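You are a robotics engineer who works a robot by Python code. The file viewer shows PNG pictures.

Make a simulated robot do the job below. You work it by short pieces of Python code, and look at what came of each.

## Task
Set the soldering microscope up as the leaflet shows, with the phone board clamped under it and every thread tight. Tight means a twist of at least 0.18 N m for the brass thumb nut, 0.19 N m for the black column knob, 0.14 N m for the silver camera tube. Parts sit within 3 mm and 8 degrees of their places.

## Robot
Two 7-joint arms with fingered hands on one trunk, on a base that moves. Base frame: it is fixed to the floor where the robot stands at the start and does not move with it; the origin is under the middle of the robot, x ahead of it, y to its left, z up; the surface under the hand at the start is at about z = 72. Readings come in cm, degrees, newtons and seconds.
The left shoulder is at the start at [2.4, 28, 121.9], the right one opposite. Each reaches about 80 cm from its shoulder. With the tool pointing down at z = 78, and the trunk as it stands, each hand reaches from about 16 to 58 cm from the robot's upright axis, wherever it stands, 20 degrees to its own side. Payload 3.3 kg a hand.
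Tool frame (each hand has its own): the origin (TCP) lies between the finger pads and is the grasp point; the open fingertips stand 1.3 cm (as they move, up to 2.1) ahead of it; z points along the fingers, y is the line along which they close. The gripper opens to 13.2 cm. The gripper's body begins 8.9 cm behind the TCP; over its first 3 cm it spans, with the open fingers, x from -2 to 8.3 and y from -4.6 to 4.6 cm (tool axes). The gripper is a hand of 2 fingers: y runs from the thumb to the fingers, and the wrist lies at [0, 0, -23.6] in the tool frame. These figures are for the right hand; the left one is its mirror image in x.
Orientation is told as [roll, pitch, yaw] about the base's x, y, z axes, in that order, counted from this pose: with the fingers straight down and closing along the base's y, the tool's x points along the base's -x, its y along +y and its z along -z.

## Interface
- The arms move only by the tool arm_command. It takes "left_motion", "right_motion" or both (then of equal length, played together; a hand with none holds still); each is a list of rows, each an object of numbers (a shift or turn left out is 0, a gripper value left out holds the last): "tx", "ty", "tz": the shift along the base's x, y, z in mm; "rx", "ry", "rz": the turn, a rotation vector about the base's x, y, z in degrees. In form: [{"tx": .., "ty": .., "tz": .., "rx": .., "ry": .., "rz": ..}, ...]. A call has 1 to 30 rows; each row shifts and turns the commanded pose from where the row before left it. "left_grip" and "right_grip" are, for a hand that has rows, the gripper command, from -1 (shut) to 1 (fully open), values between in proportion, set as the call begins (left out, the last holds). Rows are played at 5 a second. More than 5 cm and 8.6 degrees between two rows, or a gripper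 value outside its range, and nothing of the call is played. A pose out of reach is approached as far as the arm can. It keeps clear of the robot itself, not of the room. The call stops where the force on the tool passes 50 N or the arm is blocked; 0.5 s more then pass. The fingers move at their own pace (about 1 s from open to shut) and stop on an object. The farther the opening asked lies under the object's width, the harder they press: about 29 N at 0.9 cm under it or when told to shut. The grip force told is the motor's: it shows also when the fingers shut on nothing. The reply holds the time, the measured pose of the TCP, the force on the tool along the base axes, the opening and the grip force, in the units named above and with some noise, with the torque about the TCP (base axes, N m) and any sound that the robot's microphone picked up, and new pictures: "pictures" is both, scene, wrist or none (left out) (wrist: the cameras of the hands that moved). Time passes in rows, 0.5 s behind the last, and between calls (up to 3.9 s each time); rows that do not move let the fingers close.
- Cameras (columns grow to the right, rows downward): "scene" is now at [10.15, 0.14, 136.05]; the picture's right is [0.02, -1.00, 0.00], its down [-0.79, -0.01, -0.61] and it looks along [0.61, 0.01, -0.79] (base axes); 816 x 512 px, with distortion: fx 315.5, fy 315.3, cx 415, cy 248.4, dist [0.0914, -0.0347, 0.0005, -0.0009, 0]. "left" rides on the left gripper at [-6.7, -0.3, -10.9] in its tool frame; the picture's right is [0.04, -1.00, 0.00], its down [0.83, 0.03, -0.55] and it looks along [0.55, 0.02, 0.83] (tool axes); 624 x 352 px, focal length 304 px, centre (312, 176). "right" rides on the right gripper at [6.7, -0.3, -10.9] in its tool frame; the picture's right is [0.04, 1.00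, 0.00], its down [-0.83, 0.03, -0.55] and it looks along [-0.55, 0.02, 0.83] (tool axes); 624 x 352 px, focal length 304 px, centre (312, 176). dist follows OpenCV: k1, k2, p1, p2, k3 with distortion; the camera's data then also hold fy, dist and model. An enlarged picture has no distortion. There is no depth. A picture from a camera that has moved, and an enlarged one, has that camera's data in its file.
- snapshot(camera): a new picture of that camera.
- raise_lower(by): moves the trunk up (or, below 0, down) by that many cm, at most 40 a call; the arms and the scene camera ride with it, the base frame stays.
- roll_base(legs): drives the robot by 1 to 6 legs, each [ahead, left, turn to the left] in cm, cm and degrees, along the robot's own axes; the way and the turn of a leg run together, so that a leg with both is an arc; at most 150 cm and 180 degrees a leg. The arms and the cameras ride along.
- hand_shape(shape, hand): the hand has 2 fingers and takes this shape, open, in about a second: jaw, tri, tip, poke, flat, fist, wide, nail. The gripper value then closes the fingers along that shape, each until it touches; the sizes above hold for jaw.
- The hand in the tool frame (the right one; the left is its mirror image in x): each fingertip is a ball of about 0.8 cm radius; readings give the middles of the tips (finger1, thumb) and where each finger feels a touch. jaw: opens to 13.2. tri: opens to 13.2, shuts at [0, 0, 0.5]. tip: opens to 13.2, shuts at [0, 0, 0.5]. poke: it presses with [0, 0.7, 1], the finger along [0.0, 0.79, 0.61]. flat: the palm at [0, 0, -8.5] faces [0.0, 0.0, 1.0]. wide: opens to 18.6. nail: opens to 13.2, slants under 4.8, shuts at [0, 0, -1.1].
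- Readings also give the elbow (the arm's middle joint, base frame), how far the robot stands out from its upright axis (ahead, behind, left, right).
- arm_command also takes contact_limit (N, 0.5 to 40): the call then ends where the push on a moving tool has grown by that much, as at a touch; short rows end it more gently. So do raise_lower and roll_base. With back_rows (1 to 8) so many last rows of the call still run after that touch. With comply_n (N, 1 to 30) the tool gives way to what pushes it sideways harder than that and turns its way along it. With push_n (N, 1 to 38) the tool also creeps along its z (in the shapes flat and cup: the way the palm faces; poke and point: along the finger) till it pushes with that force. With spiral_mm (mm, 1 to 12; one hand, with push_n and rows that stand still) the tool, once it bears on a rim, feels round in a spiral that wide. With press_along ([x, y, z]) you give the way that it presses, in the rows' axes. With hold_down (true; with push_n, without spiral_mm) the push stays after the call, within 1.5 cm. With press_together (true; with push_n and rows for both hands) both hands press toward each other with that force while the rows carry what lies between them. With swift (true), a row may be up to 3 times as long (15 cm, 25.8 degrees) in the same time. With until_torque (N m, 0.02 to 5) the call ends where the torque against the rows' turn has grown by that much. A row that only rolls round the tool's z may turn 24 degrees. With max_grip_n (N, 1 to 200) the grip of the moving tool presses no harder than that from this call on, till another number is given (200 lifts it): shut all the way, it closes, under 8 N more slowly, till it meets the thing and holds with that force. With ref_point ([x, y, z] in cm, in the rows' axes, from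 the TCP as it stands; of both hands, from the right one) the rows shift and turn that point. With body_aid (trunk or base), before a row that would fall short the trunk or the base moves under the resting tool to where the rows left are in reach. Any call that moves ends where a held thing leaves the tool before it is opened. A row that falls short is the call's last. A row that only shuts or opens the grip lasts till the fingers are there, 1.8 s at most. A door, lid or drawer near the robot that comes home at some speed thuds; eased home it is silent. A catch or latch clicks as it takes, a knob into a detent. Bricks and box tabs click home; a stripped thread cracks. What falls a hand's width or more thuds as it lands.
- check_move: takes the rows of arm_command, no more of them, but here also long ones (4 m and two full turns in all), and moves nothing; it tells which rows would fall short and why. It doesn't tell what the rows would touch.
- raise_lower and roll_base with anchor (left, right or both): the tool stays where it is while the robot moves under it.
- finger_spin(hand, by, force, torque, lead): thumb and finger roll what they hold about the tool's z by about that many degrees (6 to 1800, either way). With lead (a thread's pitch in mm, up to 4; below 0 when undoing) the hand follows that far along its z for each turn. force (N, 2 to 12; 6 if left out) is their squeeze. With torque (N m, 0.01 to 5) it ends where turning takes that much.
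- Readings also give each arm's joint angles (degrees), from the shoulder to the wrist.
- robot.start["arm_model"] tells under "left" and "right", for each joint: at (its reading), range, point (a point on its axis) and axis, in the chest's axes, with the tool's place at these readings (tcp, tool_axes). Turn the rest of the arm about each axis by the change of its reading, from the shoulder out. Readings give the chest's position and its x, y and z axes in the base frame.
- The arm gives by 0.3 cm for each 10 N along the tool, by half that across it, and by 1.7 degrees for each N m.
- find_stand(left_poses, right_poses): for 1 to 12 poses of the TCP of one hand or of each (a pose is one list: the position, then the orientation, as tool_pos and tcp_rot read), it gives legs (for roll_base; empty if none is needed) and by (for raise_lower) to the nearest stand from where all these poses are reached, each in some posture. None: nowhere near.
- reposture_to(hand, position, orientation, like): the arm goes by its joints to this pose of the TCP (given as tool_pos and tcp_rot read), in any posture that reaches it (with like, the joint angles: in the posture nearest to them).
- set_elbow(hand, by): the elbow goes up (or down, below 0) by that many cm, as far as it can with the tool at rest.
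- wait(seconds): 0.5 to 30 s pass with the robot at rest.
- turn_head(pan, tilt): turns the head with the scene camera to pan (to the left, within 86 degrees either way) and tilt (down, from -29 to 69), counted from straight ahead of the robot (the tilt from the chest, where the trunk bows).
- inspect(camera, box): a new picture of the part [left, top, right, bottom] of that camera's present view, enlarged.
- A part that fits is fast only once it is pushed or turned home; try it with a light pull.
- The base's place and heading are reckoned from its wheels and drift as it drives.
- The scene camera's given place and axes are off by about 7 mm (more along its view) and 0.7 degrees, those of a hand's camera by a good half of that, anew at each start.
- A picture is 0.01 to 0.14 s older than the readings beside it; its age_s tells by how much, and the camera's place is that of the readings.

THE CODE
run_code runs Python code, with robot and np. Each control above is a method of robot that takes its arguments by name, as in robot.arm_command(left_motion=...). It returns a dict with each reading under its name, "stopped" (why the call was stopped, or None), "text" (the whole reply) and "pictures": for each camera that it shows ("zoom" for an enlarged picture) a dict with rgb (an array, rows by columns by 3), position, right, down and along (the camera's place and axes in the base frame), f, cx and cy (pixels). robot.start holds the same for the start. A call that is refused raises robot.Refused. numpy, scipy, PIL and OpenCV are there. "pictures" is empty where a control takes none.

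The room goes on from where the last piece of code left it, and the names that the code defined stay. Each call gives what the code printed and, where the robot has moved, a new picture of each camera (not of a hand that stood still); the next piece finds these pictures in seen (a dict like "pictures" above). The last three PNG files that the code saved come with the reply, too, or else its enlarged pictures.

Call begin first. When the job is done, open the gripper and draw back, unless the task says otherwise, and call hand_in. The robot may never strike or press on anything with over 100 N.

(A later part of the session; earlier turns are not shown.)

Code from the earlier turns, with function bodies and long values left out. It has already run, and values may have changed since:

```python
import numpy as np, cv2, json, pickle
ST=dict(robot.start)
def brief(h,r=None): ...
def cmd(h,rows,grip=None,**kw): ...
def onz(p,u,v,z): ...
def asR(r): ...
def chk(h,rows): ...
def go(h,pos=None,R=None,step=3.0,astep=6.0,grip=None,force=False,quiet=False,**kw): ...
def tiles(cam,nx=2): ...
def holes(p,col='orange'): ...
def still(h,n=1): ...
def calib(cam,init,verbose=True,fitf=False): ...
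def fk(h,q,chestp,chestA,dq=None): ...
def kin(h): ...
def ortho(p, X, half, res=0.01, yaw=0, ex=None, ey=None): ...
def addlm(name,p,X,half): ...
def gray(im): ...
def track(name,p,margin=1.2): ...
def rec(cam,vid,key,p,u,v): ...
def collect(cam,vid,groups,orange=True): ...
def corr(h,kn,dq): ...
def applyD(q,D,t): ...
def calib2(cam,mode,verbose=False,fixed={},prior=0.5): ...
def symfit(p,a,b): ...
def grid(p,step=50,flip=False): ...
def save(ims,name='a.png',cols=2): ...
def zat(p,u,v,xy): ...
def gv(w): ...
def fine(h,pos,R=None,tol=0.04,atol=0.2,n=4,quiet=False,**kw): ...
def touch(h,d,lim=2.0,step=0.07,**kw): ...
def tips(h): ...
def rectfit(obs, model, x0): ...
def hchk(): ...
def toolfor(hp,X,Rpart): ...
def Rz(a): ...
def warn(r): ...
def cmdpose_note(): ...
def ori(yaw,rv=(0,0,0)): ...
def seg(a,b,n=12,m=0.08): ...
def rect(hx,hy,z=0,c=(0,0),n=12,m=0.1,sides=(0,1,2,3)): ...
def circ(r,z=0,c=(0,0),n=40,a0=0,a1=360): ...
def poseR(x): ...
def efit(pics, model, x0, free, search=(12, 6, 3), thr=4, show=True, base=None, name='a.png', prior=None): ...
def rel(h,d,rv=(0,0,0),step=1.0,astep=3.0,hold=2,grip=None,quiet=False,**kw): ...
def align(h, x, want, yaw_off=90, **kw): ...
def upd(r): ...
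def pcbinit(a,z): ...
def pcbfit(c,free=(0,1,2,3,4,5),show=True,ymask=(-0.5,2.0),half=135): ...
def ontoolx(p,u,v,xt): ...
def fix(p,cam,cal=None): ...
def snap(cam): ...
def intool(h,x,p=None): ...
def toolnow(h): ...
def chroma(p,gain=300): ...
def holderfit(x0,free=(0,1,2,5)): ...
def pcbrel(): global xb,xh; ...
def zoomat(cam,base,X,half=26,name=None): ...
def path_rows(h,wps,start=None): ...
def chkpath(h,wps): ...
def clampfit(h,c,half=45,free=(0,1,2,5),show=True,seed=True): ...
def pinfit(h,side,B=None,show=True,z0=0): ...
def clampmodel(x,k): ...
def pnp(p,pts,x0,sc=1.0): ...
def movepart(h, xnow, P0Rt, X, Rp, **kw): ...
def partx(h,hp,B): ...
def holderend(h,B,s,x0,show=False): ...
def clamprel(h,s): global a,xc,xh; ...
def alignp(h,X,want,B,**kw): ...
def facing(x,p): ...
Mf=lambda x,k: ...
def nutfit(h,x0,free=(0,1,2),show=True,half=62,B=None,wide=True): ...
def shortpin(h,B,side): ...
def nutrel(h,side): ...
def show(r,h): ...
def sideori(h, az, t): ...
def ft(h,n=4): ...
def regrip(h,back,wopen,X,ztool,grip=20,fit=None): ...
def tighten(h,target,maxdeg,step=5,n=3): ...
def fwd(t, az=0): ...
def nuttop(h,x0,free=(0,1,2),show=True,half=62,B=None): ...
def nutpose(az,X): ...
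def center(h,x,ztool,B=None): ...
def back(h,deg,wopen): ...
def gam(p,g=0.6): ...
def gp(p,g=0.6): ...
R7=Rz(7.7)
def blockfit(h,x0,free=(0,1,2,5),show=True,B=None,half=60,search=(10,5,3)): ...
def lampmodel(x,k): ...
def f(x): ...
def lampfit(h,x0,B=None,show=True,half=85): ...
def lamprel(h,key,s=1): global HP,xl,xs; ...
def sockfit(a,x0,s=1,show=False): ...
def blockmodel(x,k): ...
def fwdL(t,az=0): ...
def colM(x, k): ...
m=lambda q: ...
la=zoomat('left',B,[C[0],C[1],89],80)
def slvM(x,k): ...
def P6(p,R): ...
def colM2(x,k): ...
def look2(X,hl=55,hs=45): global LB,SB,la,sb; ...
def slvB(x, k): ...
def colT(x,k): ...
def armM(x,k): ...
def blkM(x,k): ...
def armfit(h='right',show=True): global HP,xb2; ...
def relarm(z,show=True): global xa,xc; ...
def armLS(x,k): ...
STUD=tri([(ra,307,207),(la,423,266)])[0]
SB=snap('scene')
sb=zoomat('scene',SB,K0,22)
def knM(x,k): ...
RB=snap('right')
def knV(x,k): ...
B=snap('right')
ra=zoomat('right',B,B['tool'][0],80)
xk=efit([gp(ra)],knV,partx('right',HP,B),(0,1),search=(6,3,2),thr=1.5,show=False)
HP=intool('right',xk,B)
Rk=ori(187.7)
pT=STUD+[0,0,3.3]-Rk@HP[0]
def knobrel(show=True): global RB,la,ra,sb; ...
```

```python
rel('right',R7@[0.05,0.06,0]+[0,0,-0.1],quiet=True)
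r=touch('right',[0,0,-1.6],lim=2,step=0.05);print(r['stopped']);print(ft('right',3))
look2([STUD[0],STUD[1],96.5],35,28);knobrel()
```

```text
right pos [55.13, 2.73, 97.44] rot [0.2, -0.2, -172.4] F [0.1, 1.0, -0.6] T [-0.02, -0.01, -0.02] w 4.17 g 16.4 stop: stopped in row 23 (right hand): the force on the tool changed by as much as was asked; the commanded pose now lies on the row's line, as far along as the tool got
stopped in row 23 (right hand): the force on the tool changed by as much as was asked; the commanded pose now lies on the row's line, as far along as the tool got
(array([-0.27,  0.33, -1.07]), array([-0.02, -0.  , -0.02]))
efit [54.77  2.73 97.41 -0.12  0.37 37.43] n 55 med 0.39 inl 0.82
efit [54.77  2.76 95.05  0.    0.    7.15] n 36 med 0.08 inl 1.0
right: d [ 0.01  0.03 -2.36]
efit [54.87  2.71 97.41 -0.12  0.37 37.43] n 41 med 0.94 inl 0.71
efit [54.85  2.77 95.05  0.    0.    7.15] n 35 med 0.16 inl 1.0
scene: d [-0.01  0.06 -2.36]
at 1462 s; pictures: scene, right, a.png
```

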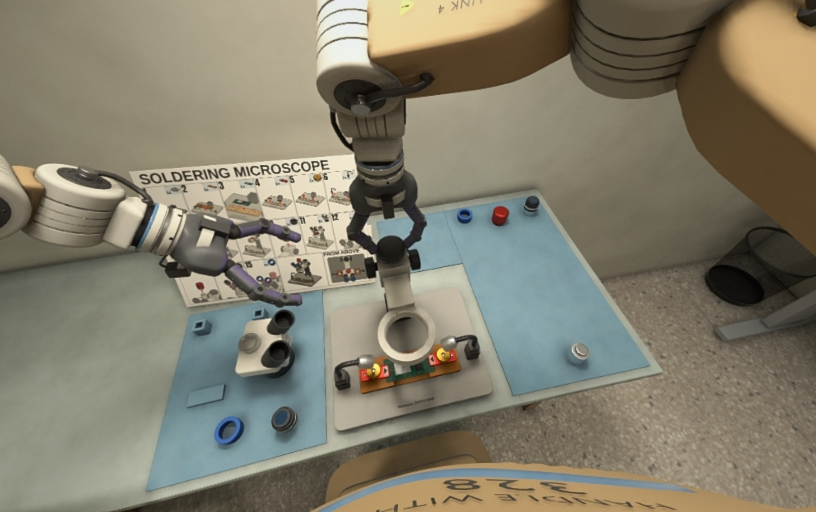

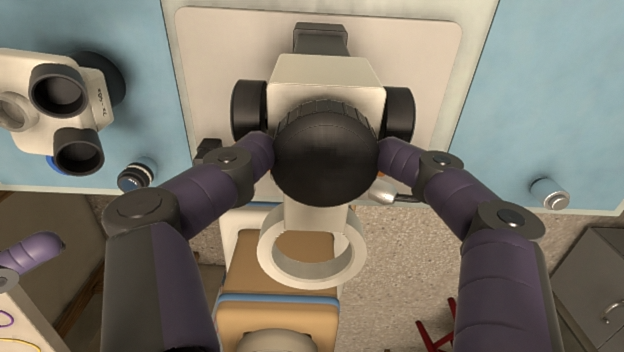

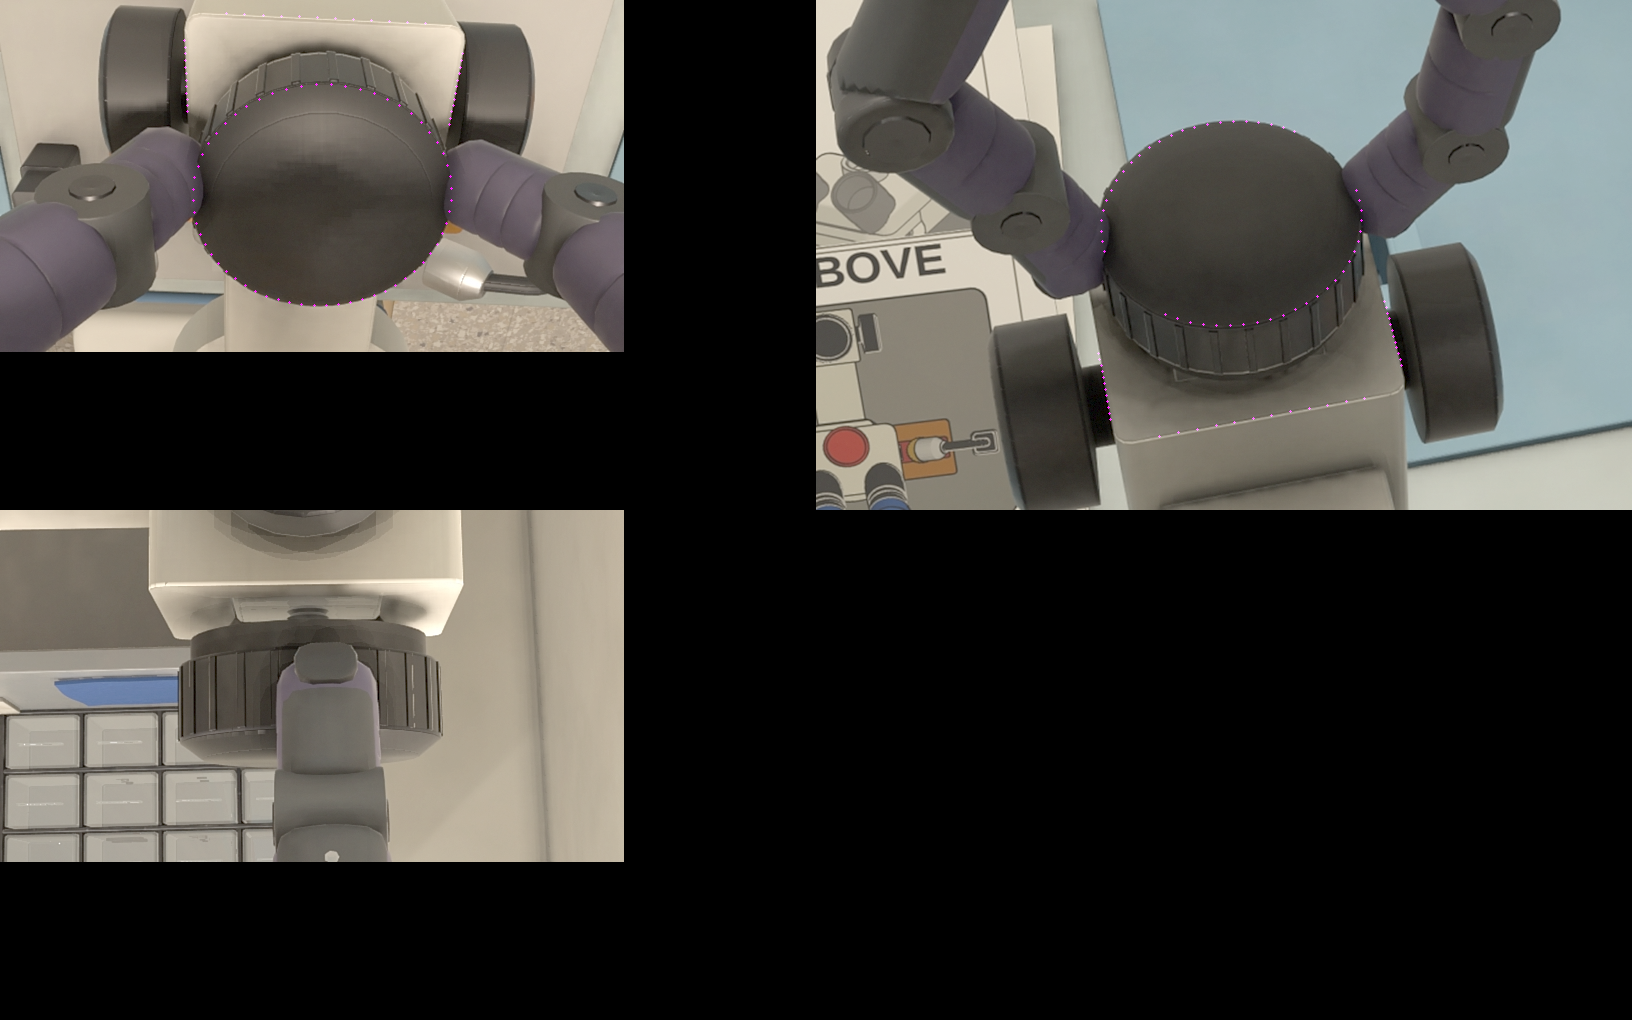

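```python
B=snap('right');z0=B['tool'][0][2]
off=B['tool'][1]@np.array([HP[0][0],HP[0][1],0]);off[2]=0
r=cmd('right',[{'tx':0}]*3+[{'rz':-8}]*15+[{'tx':0}]*2,push_n=3,press_along=[0,0,-1],ref_point=[float(v) for v in off],until_torque=0.1);warn(r);brief('right');print(ft('right',3))
B=snap('right');print(B['tool'][0],B['tool'][0][2]-z0)
look2([STUD[0],STUD[1],96.5],35,28);save([gp(la),gp(sb)])
```

```text
right pos [54.99, 2.48, 97.28] rot [0.5, 0.2, 67.9] F [-1.6, 0.7, 1.7] T [-0.03, 0.0, 0.0] w 4.17 g 15.4 stop: None
(array([-2.37,  0.13,  1.  ]), array([-0.01, -0.01,  0.02]))
[54.81  2.53 97.32] 0.024253773745130047
at 1467 s; pictures: scene, right, a.png
```

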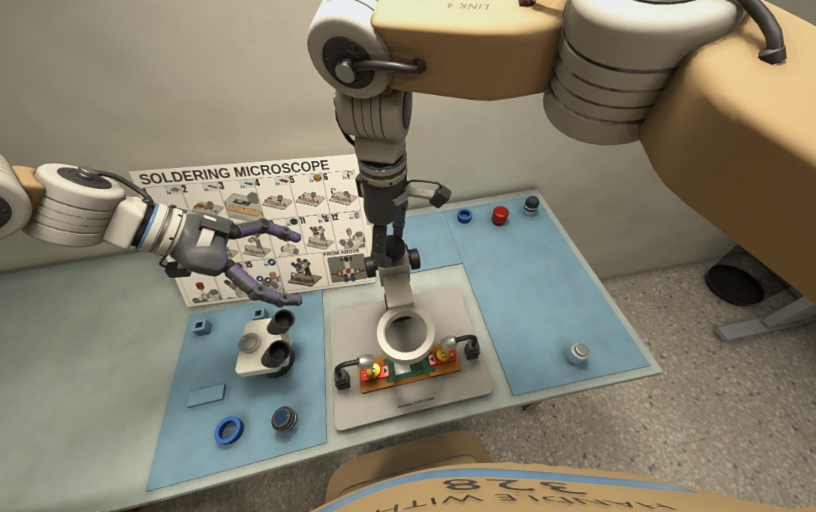

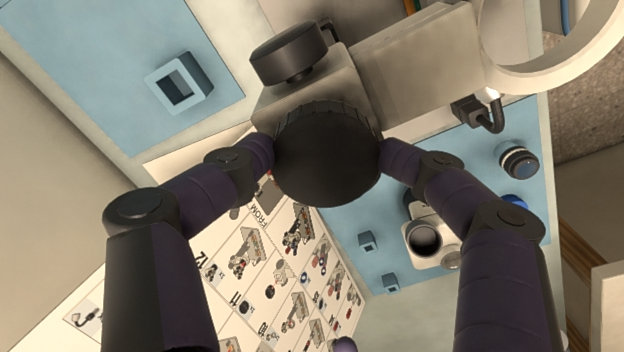

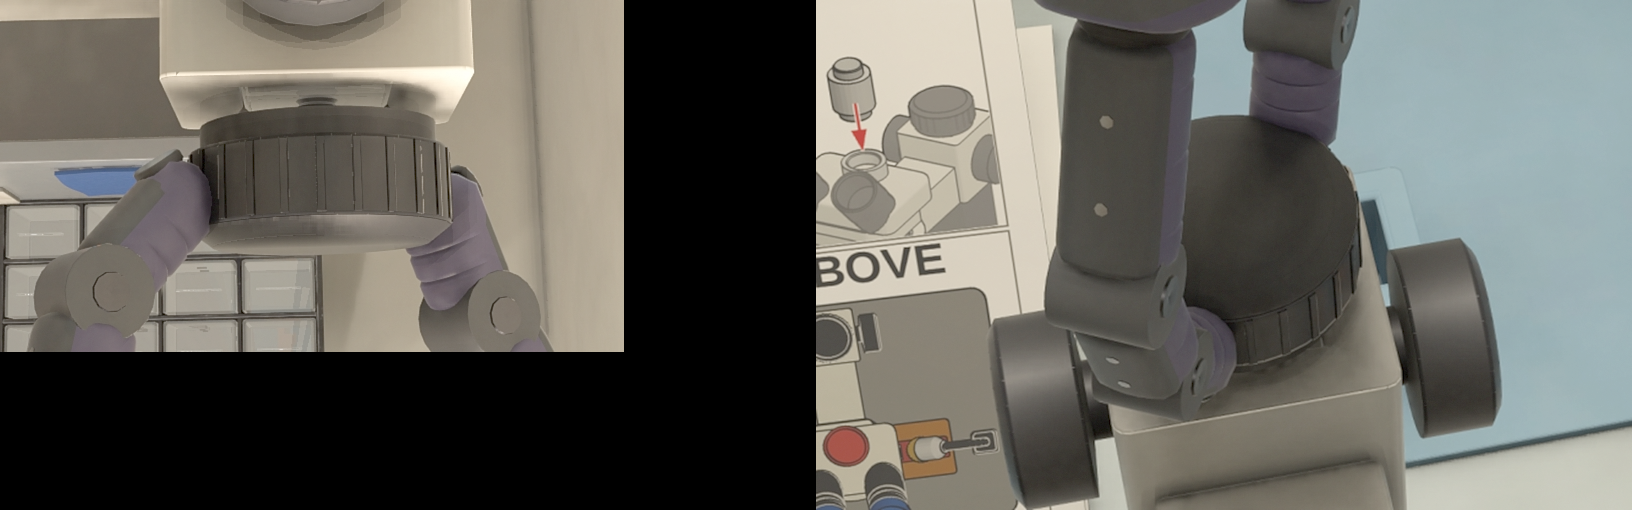

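```python
rel('right',[-0.17,0,0],quiet=True)
B=snap('right');off=B['tool'][1]@np.array([HP[0][0],HP[0][1],0]);off[2]=0
r=cmd('right',[{'tx':0}]*2+[{'rz':-8}]*15+[{'tx':0}]*2,push_n=3,press_along=[0,0,-1],ref_point=[float(v) for v in off],until_torque=0.1);warn(r);brief('right');print(ft('right',3))
B=snap('right');print(B['tool'][0],B['tool'][0][2]-z0)
KT=240
look2([STUD[0],STUD[1],96.5],35,28);save([gp(la),gp(sb)])
```

```text
right pos [54.62, 2.79, 97.32] rot [0.3, -0.2, -52.1] F [0.9, 2.0, 3.6] T [0.05, -0.02, 0.08] w 4.17 g 16.2 stop: None
(array([1.27, 1.3 , 2.53]), array([ 0.04, -0.04,  0.05]))
[54.43  2.92 97.37] 0.07083754601096359
at 1473 s; pictures: scene, right, a.png
```

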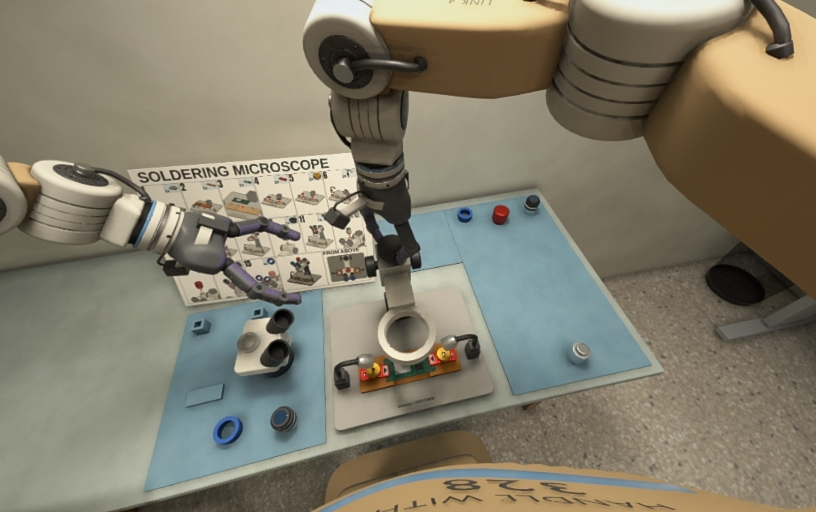

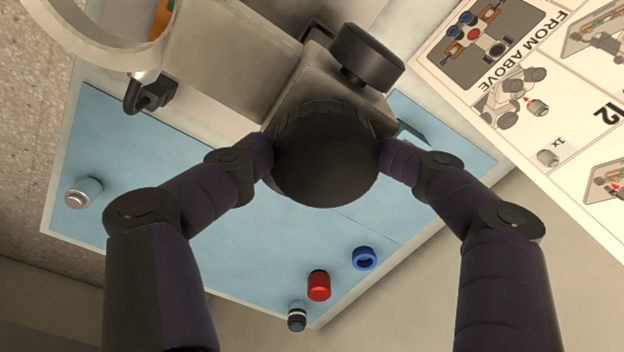

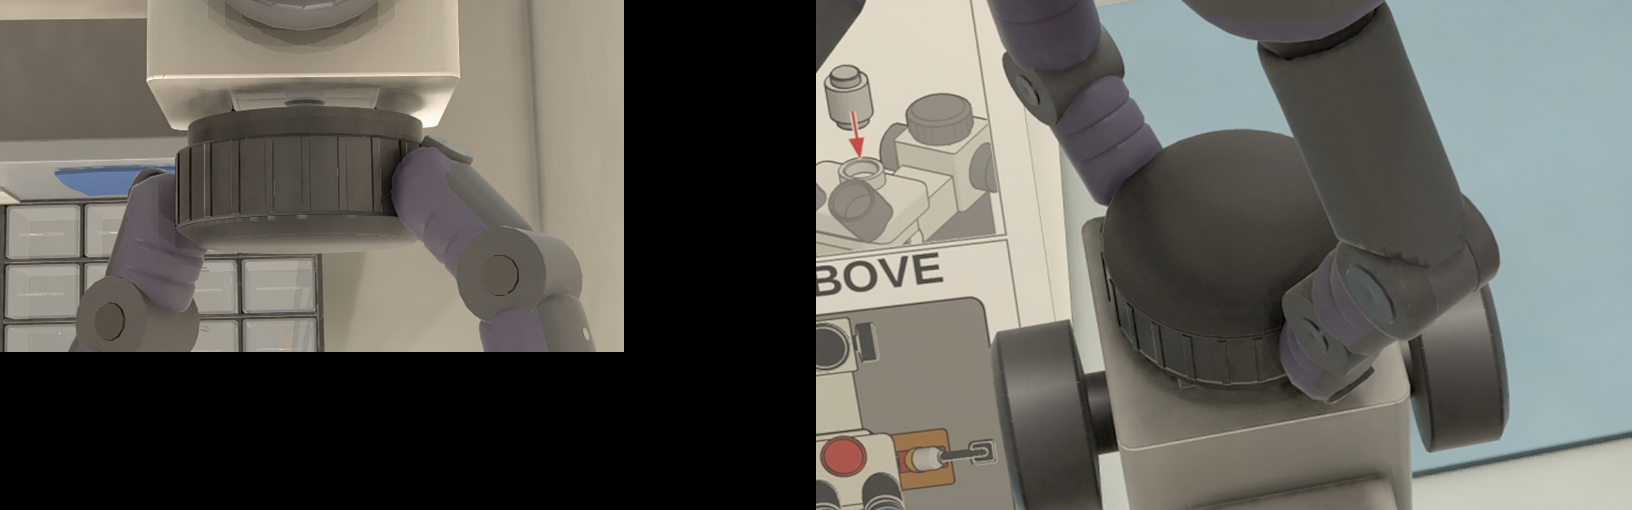

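```python
def gap():
    global la
    LB=snap('left');la=gp(zoomat('left',LB,[STUD[0],STUD[1],96.5],35));return la['rgb']
def kregrip(deg,zr,w=6.3,g=16):
    global xk
    back('right',deg,w)
    B=snap('right');ra=zoomat('right',B,[54.8,2.75,zr],80)
    xk=efit([gp(ra)],lambda x,k:circ(2.37,0,n=60),[54.8,2.75,zr,0,0,0],(0,1),search=(8,4,2),thr=1.5,show=False)
    P0,Rt=B['tool'];d=xk[:3]-(P0+Rt@np.array([0,0,-0.2]));print('d',d)
    if np.linalg.norm(d)>0.07: rel('right',d,step=0.2,quiet=True,contact_limit=3)
    cmd('right',[{'tx':0}]*6,-1,max_grip_n=7);cmd('right',[{'tx':0}]*3,-1,max_grip_n=g);brief('right')
    return efit.ov[0]
def kstroke(deg,pitch=1.25,st=9,ut=0.1,h='right'):
    y0=ST[h+'_tcp_rot'][2];n=int(round(deg/st))
    r=cmd(h,[{'rz':-deg/n,'tz':-pitch*deg/n/360}]*n+[{'tx':0}]*min(2,30-n),until_torque=ut);warn(r);brief(h)
    t=(y0-ST[h+'_tcp_rot'][2])%360;print('turned',round(t),ft(h,3));return t,r
o=kregrip(242,97.35)
t,r=kstroke(243);KT+=t;save([o,gap()])
```

```text
efit [54.74  2.65 97.35  0.    0.    0.  ] n 46 med 1.35 inl 0.54
d [ 0.37 -0.14  0.  ]
right pos [54.9, 2.67, 97.24] rot [0.1, -0.2, -170.2] F [0.2, 1.2, -0.6] T [0.02, -0.02, -0.02] w 4.14 g 16.0 stop: None
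right pos [55.05, 2.69, 97.01] rot [0.3, -0.2, -53.1] F [-0.9, 0.9, -0.7] T [-0.01, 0.02, 0.01] w 4.14 g 15.7 stop: None
turned 243 (array([-1.4 ,  1.6 ,  0.07]), array([0.01, 0.02, 0.04]))
at 1490 s; pictures: scene, right, a.png
```

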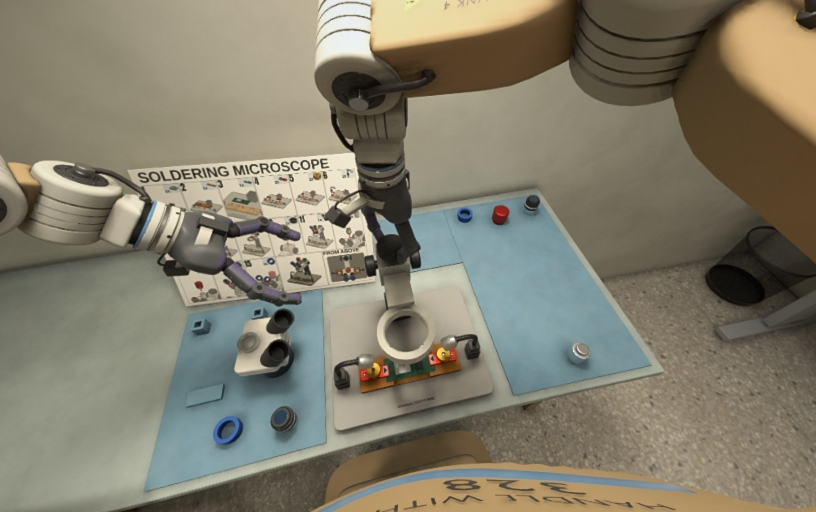

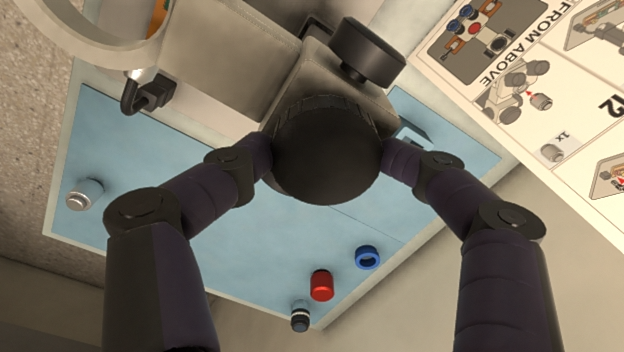

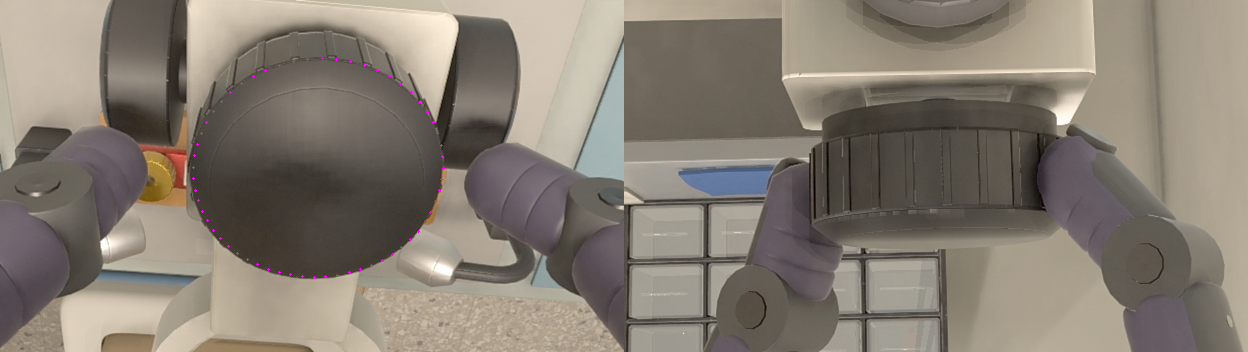

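```python
rel('right',[-0.08,0.12,0],quiet=True)
ims=[]
for i in range(3):
    back('right',243,6.3)
    cmd('right',[{'tx':0}]*6,-1,max_grip_n=7);cmd('right',[{'tx':0}]*3,-1,max_grip_n=16);brief('right')
    t,r=kstroke(243);KT+=t;ims.append(gap())
    if r['stopped']: break
print(KT);save(ims)
```

```text
right pos [54.74, 2.91, 97.12] rot [0.1, -0.1, -170.3] F [0.9, 0.9, 0.0] T [-0.01, -0.06, -0.02] w 4.12 g 16.2 stop: None
right pos [54.89, 2.71, 96.92] rot [-0.1, 0.0, -53.2] F [-0.3, -0.5, 0.5] T [-0.01, -0.03, 0.05] w 4.09 g 16.2 stop: None
turned 243 (array([ 0.1, -0.9,  0.1]), array([ 0.01, -0.03,  0.  ]))
right pos [54.81, 2.61, 97.16] rot [0.5, -0.1, -170.5] F [-0.1, 0.7, 0.8] T [-0.03, -0.02, -0.01] w 4.07 g 16.4 stop: None
right pos [54.96, 2.62, 96.97] rot [0.3, -0.2, -53.2] F [0.4, 0.0, 0.7] T [0.01, -0.08, 0.05] w 4.05 g 15.7 stop: None
turned 243 (array([ 0.2 , -0.33, -0.43]), array([ 0.05, -0.06,  0.04]))
right pos [54.95, 2.77, 97.14] rot [0.1, 0.0, -170.1] F [0.3, 0.0, -0.4] T [0.03, 0.0, -0.05] w 4.13 g 15.7 stop: None
right pos [54.75, 2.71, 97.04] rot [0.1, 0.0, -53.1] F [-1.5, 0.8, -0.1] T [0.01, -0.04, 0.04] w 4.11 g 16.2 stop: None
turned 243 (array([-0.27, -0.77, -0.37]), array([ 0.05, -0.07,  0.01]))
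1211.5
at 1536 s; pictures: scene, a.png
```

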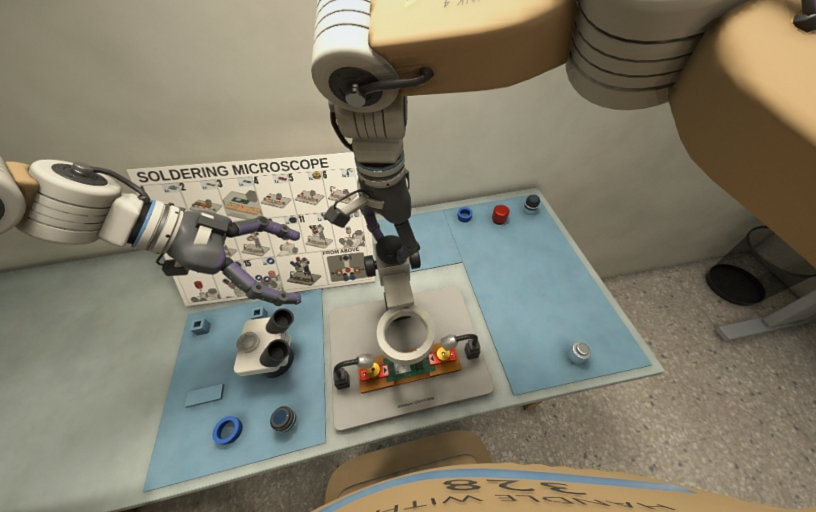

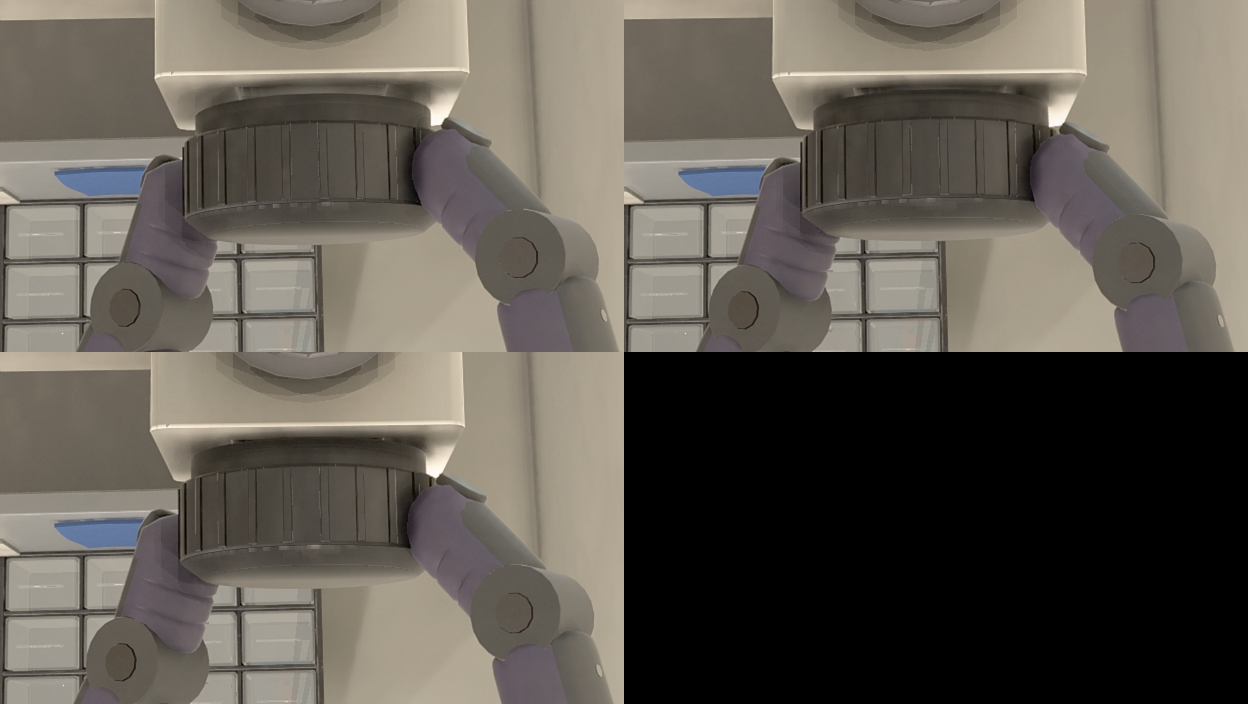

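```python
done=False;ims=[]
for i in range(3):
    back('right',(190-ST['right_tcp_rot'][2])%360,6.3)
    rel('right',[0,0,96.85-ST['right_tool_pos'][2]],quiet=True)
    cmd('right',[{'tx':0}]*6,-1,max_grip_n=7);cmd('right',[{'tx':0}]*3,-1,max_grip_n=22);brief('right')
    for j in range(2):
        t,r=kstroke(120,st=4.5,ut=0.08);KT+=t
        if r['stopped'] or ft('right',3)[1][2]>0.09: done=True;break
    ims.append(gap())
    if done: break
print(KT);save(ims)
```

```text
right pos [54.77, 2.7, 96.8] rot [0.5, -0.2, -170.2] F [-0.1, 1.5, 0.2] T [-0.01, 0.03, -0.08] w 4.17 g 21.3 stop: None
right pos [54.82, 2.66, 96.77] rot [0.2, 0.1, 70.0] F [3.2, 0.4, 0.2] T [0.02, -0.06, 0.02] w 4.17 g 21.7 stop: None
turned 120 (array([ 2.63, -0.3 , -0.33]), array([-0.01, -0.04,  0.02]))
  ! stopped in row 24 (right hand): the torque grew by the amount asked; the commanded pose is now the measured one
right pos [54.78, 2.7, 96.84] rot [0.0, 0.1, -28.6] F [-1.0, -0.7, -0.8] T [0.06, -0.06, -0.08] w 4.15 g 22.0 stop: stopped in row 24 (right hand): the torque grew by the amount asked; the commanded pose is now the measured one
turned 99 (array([-0.73, -0.4 ,  0.13]), array([ 0.02, -0.02, -0.09]))
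1429.8999999999999
at 1559 s; pictures: scene, right, a.png
```

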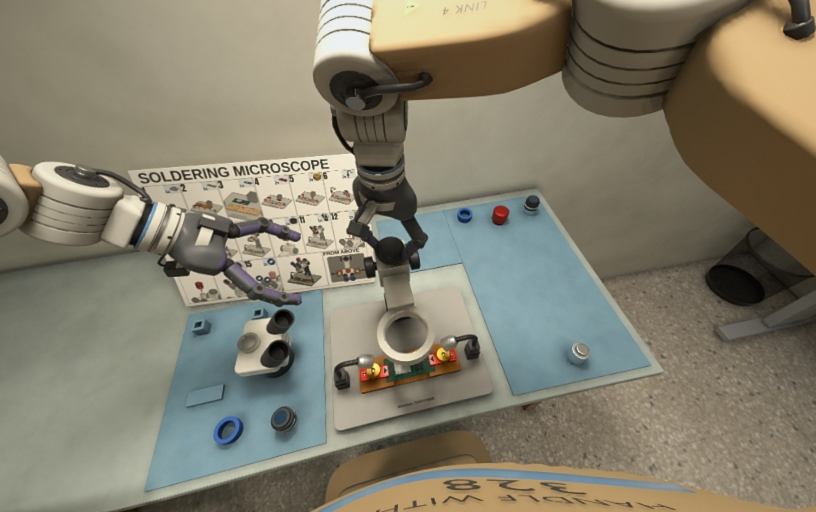

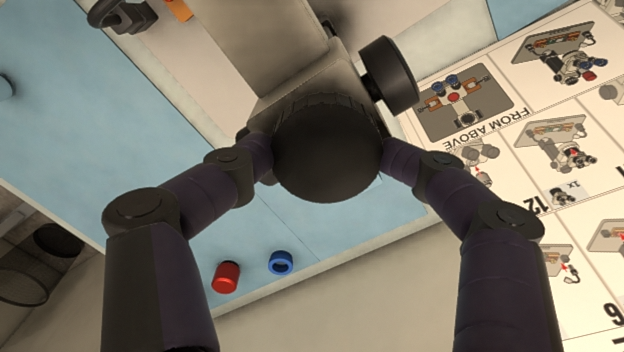

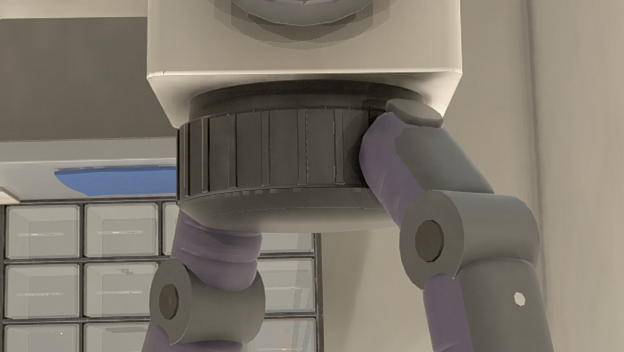

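```python
back('right',(150-ST['right_tcp_rot'][2])%360,6.3)
print('zero',ft('right',5))
cmd('right',[{'tx':0}]*6,-1,max_grip_n=7);cmd('right',[{'tx':0}]*3,-1,max_grip_n=26);brief('right')
T=tighten('right',0.26,120,step=5,n=3);print(T,ft('right',6));save([gap()])
```

```text
zero (array([-0.12, -0.02,  0.26]), array([-0.01,  0.  , -0.01]))
right pos [54.83, 2.74, 96.68] rot [0.4, 0.2, 149.9] F [0.6, -0.1, 0.0] T [0.02, 0.0, -0.07] w 4.02 g 25.5 stop: None
5 145.5 [ 2.07  0.37 -0.23] [ 0.04 -0.03  0.22] 
10 140.8 [1.83 0.77 0.1 ] [ 0.03 -0.01  0.25] 
15 135.8 [2.53 0.73 0.27] [ 0.02 -0.05  0.32] 
0.31666666666666665 (array([ 2.9 ,  0.67, -0.02]), array([ 0.03, -0.04,  0.31]))
at 1574 s; pictures: scene, right, a.png
```

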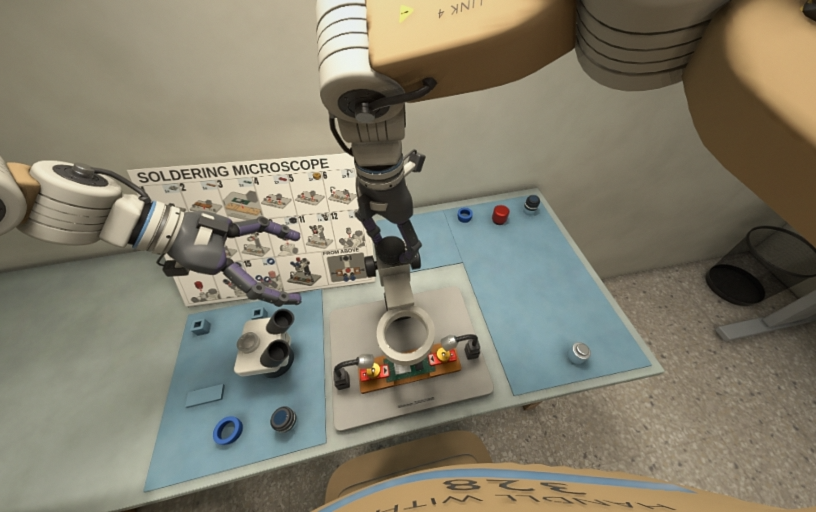

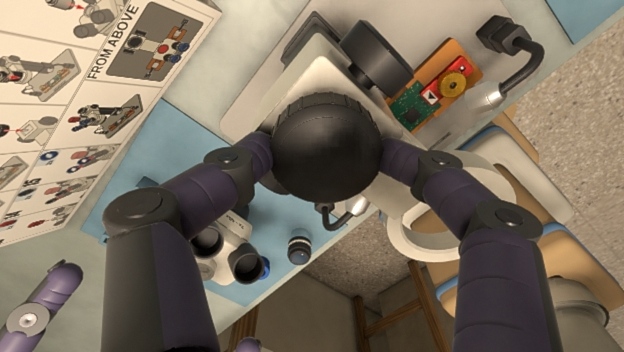

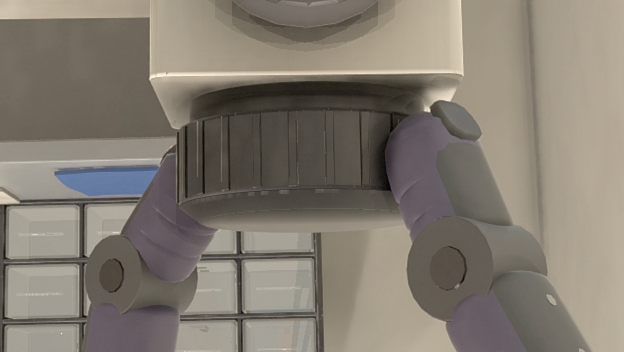

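```python
r=cmd('right',[{'tx':0}]*5,gv(6.6));brief('right');print(r['text'][:0])
rel('right',[0,0,6],step=1,contact_limit=3)
go('right',[44.5,-10,101],sideori('right',97.7,0),step=2,astep=5,grip=1)
RB=snap('right');ra=zoomat('right',RB,[46,1.7,91.5],100)
look2([46,1.5,91.5],85,55);save([ra,sb,la])
```

```text
right pos [54.95, 2.8, 96.8] rot [0.5, 0.1, 135.3] F [0.6, -0.1, -0.1] T [0.02, 0.02, 0.03] w 6.59 g 0.1 stop: None

right pos [54.89, 2.69, 102.75] rot [0.5, 0.1, 135.3] F [-0.4, 0.9, 0.1] T [0.03, 0.02, 0.01] w 6.59 g 0.1 stop: None
right pos [44.6, -9.9, 101.1] rot [-0.5, 0.0, 97.6] F [0.2, 0.4, -0.4] T [0.01, -0.04, -0.03] w 13.18 g 0.1 stop: None
at 1582 s; pictures: scene, right, a.png
```

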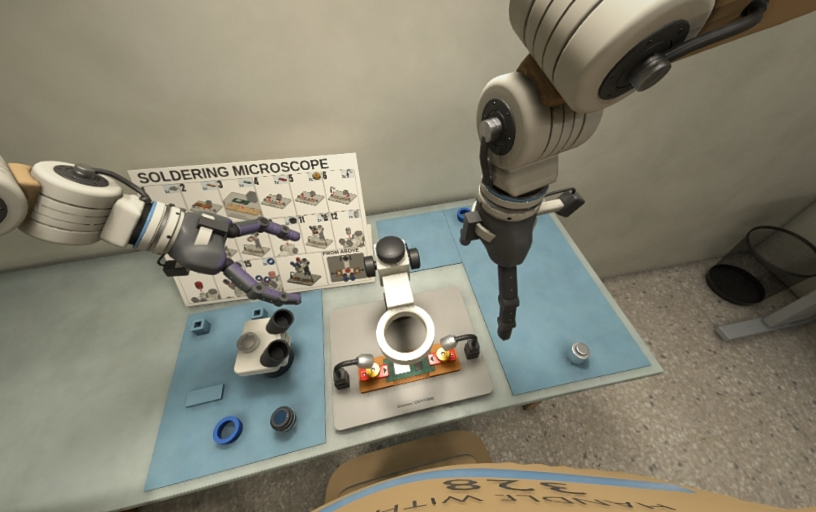

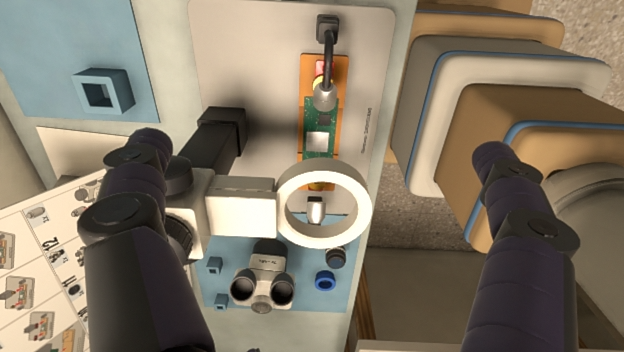

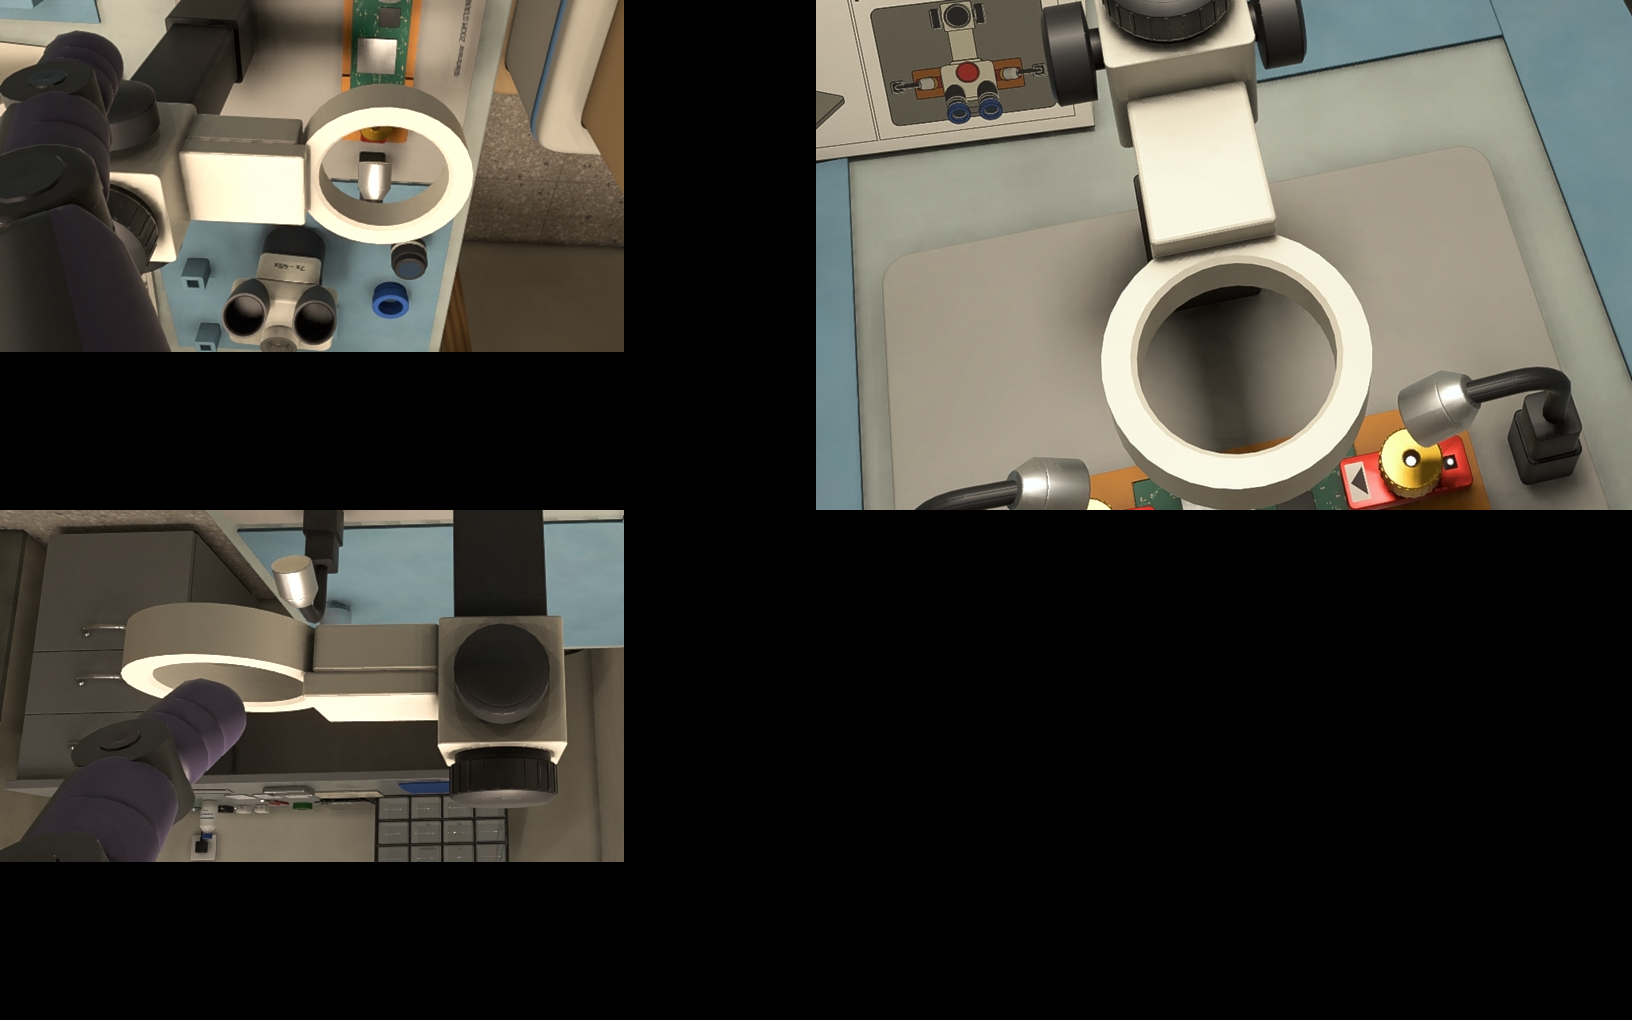

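```python
def ringM(x,k):
    ro,ri,zn=x[6:9]
    return np.vstack([circ(ro,0,n=40,a0=40,a1=320),circ(ri,-0.25,n=20,a0=-70,a1=70),seg([4.6,2.15,zn],[8.5,2.15,zn]),seg([4.6,-2.15,zn],[8.5,-2.15,zn])])
xr=efit([ra,sb],ringM,[42.3,1.3,91.5,0,0,7,4.5,3.35,1.1],(0,1,2,3,4,5,6,7,8),search=(10,6,3),thr=2,show=False);ov=efit.ov
def nutc(p,X): 
    return None
save(ov)
for nm,uv,z in [('Rnut',(1411-816,460),77.15)]: print(nm,onz(sb,*uv,z))
s2=zoomat('scene',SB,[42,1.5,76],45);save([s2],'b.png')
```

```text
efit [42.39  1.32 91.58  0.52 -0.62  6.7   4.5   3.34  1.12] n 168 med 0.36 inl 0.97
Rnut [43.14 -5.57 77.15]
at 1582 s; pictures: a.png, b.png
```

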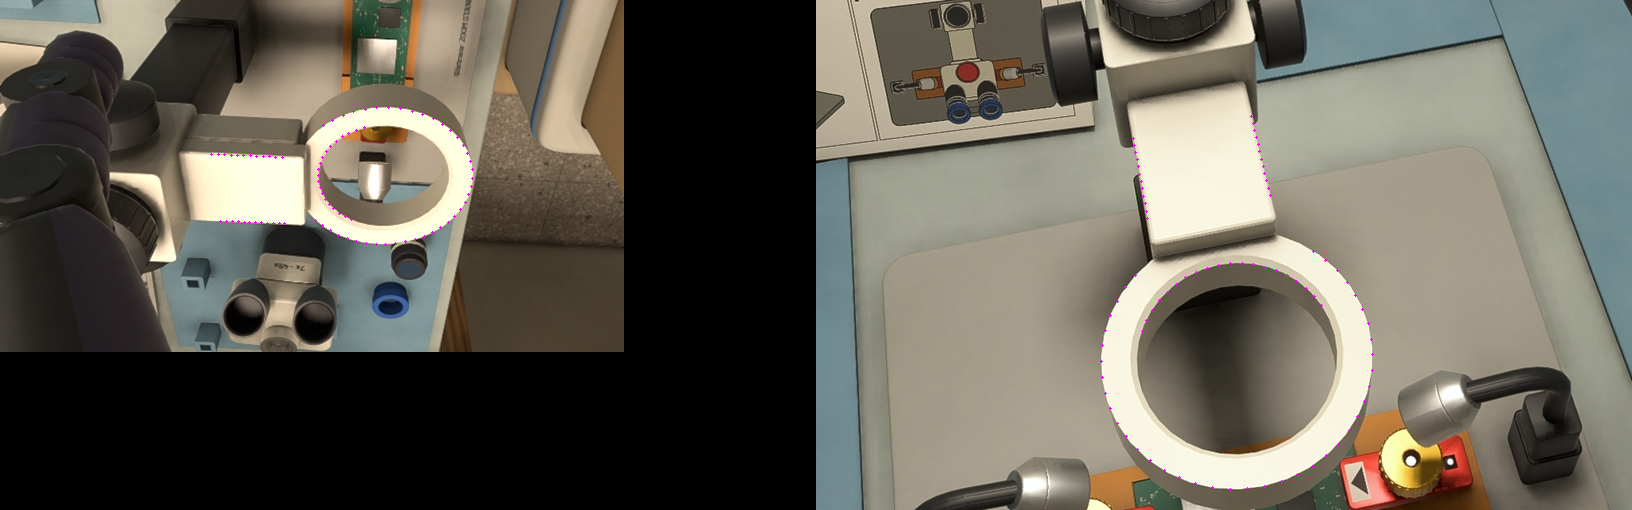

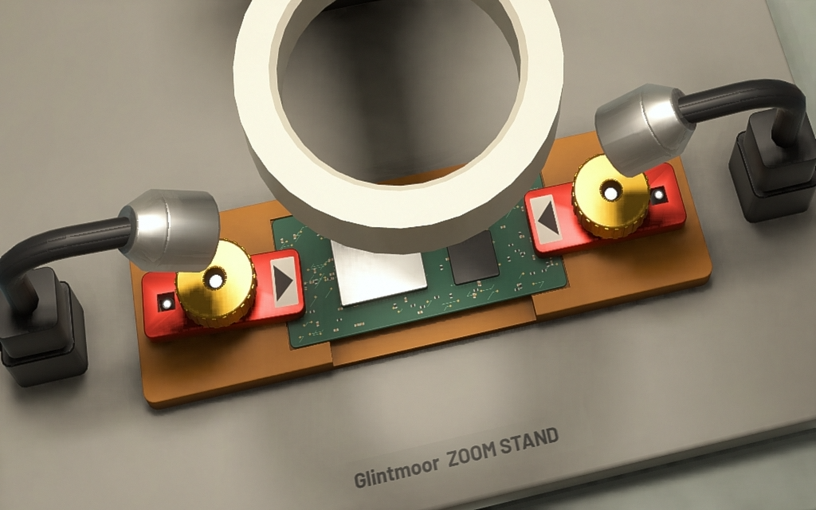

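```python
print((onz(s2,215,281,77.0)+onz(s2,611,191,77.0))/2,np.degrees(np.arctan2(*(onz(s2,215,281,77.0)-onz(s2,611,191,77.0))[1::-1]))-90)
RING=xr.copy()
go('left',[48,36,99],sideori('left',-85,20),step=2,astep=4)
go('left',[46,39,86],sideori('left',-87.5,20),step=1.5,contact_limit=3,grip=1)
H1=snap('left');h1=zoomat('left',H1,[46,27,79],90)
SB=snap('scene');h2=zoomat('scene',SB,[46,27,79],45);save([gp(h1),gp(h2)])
```

```text
[42.4   1.16 77.  ] 7.1727634302491055
left pos [48.15, 36.0, 99.16] rot [0.3, 20.0, 95.3] F [0.0, 0.1, 0.3] T [-0.01, 0.03, 0.02] w 10.47 g 0.0 stop: None
left pos [46.16, 38.88, 85.75] rot [-0.3, 20.0, 92.4] F [-0.4, 0.6, -0.3] T [-0.01, 0.01, 0.02] w 13.18 g 0.1 stop: None
at 1591 s; pictures: scene, left, a.png
```

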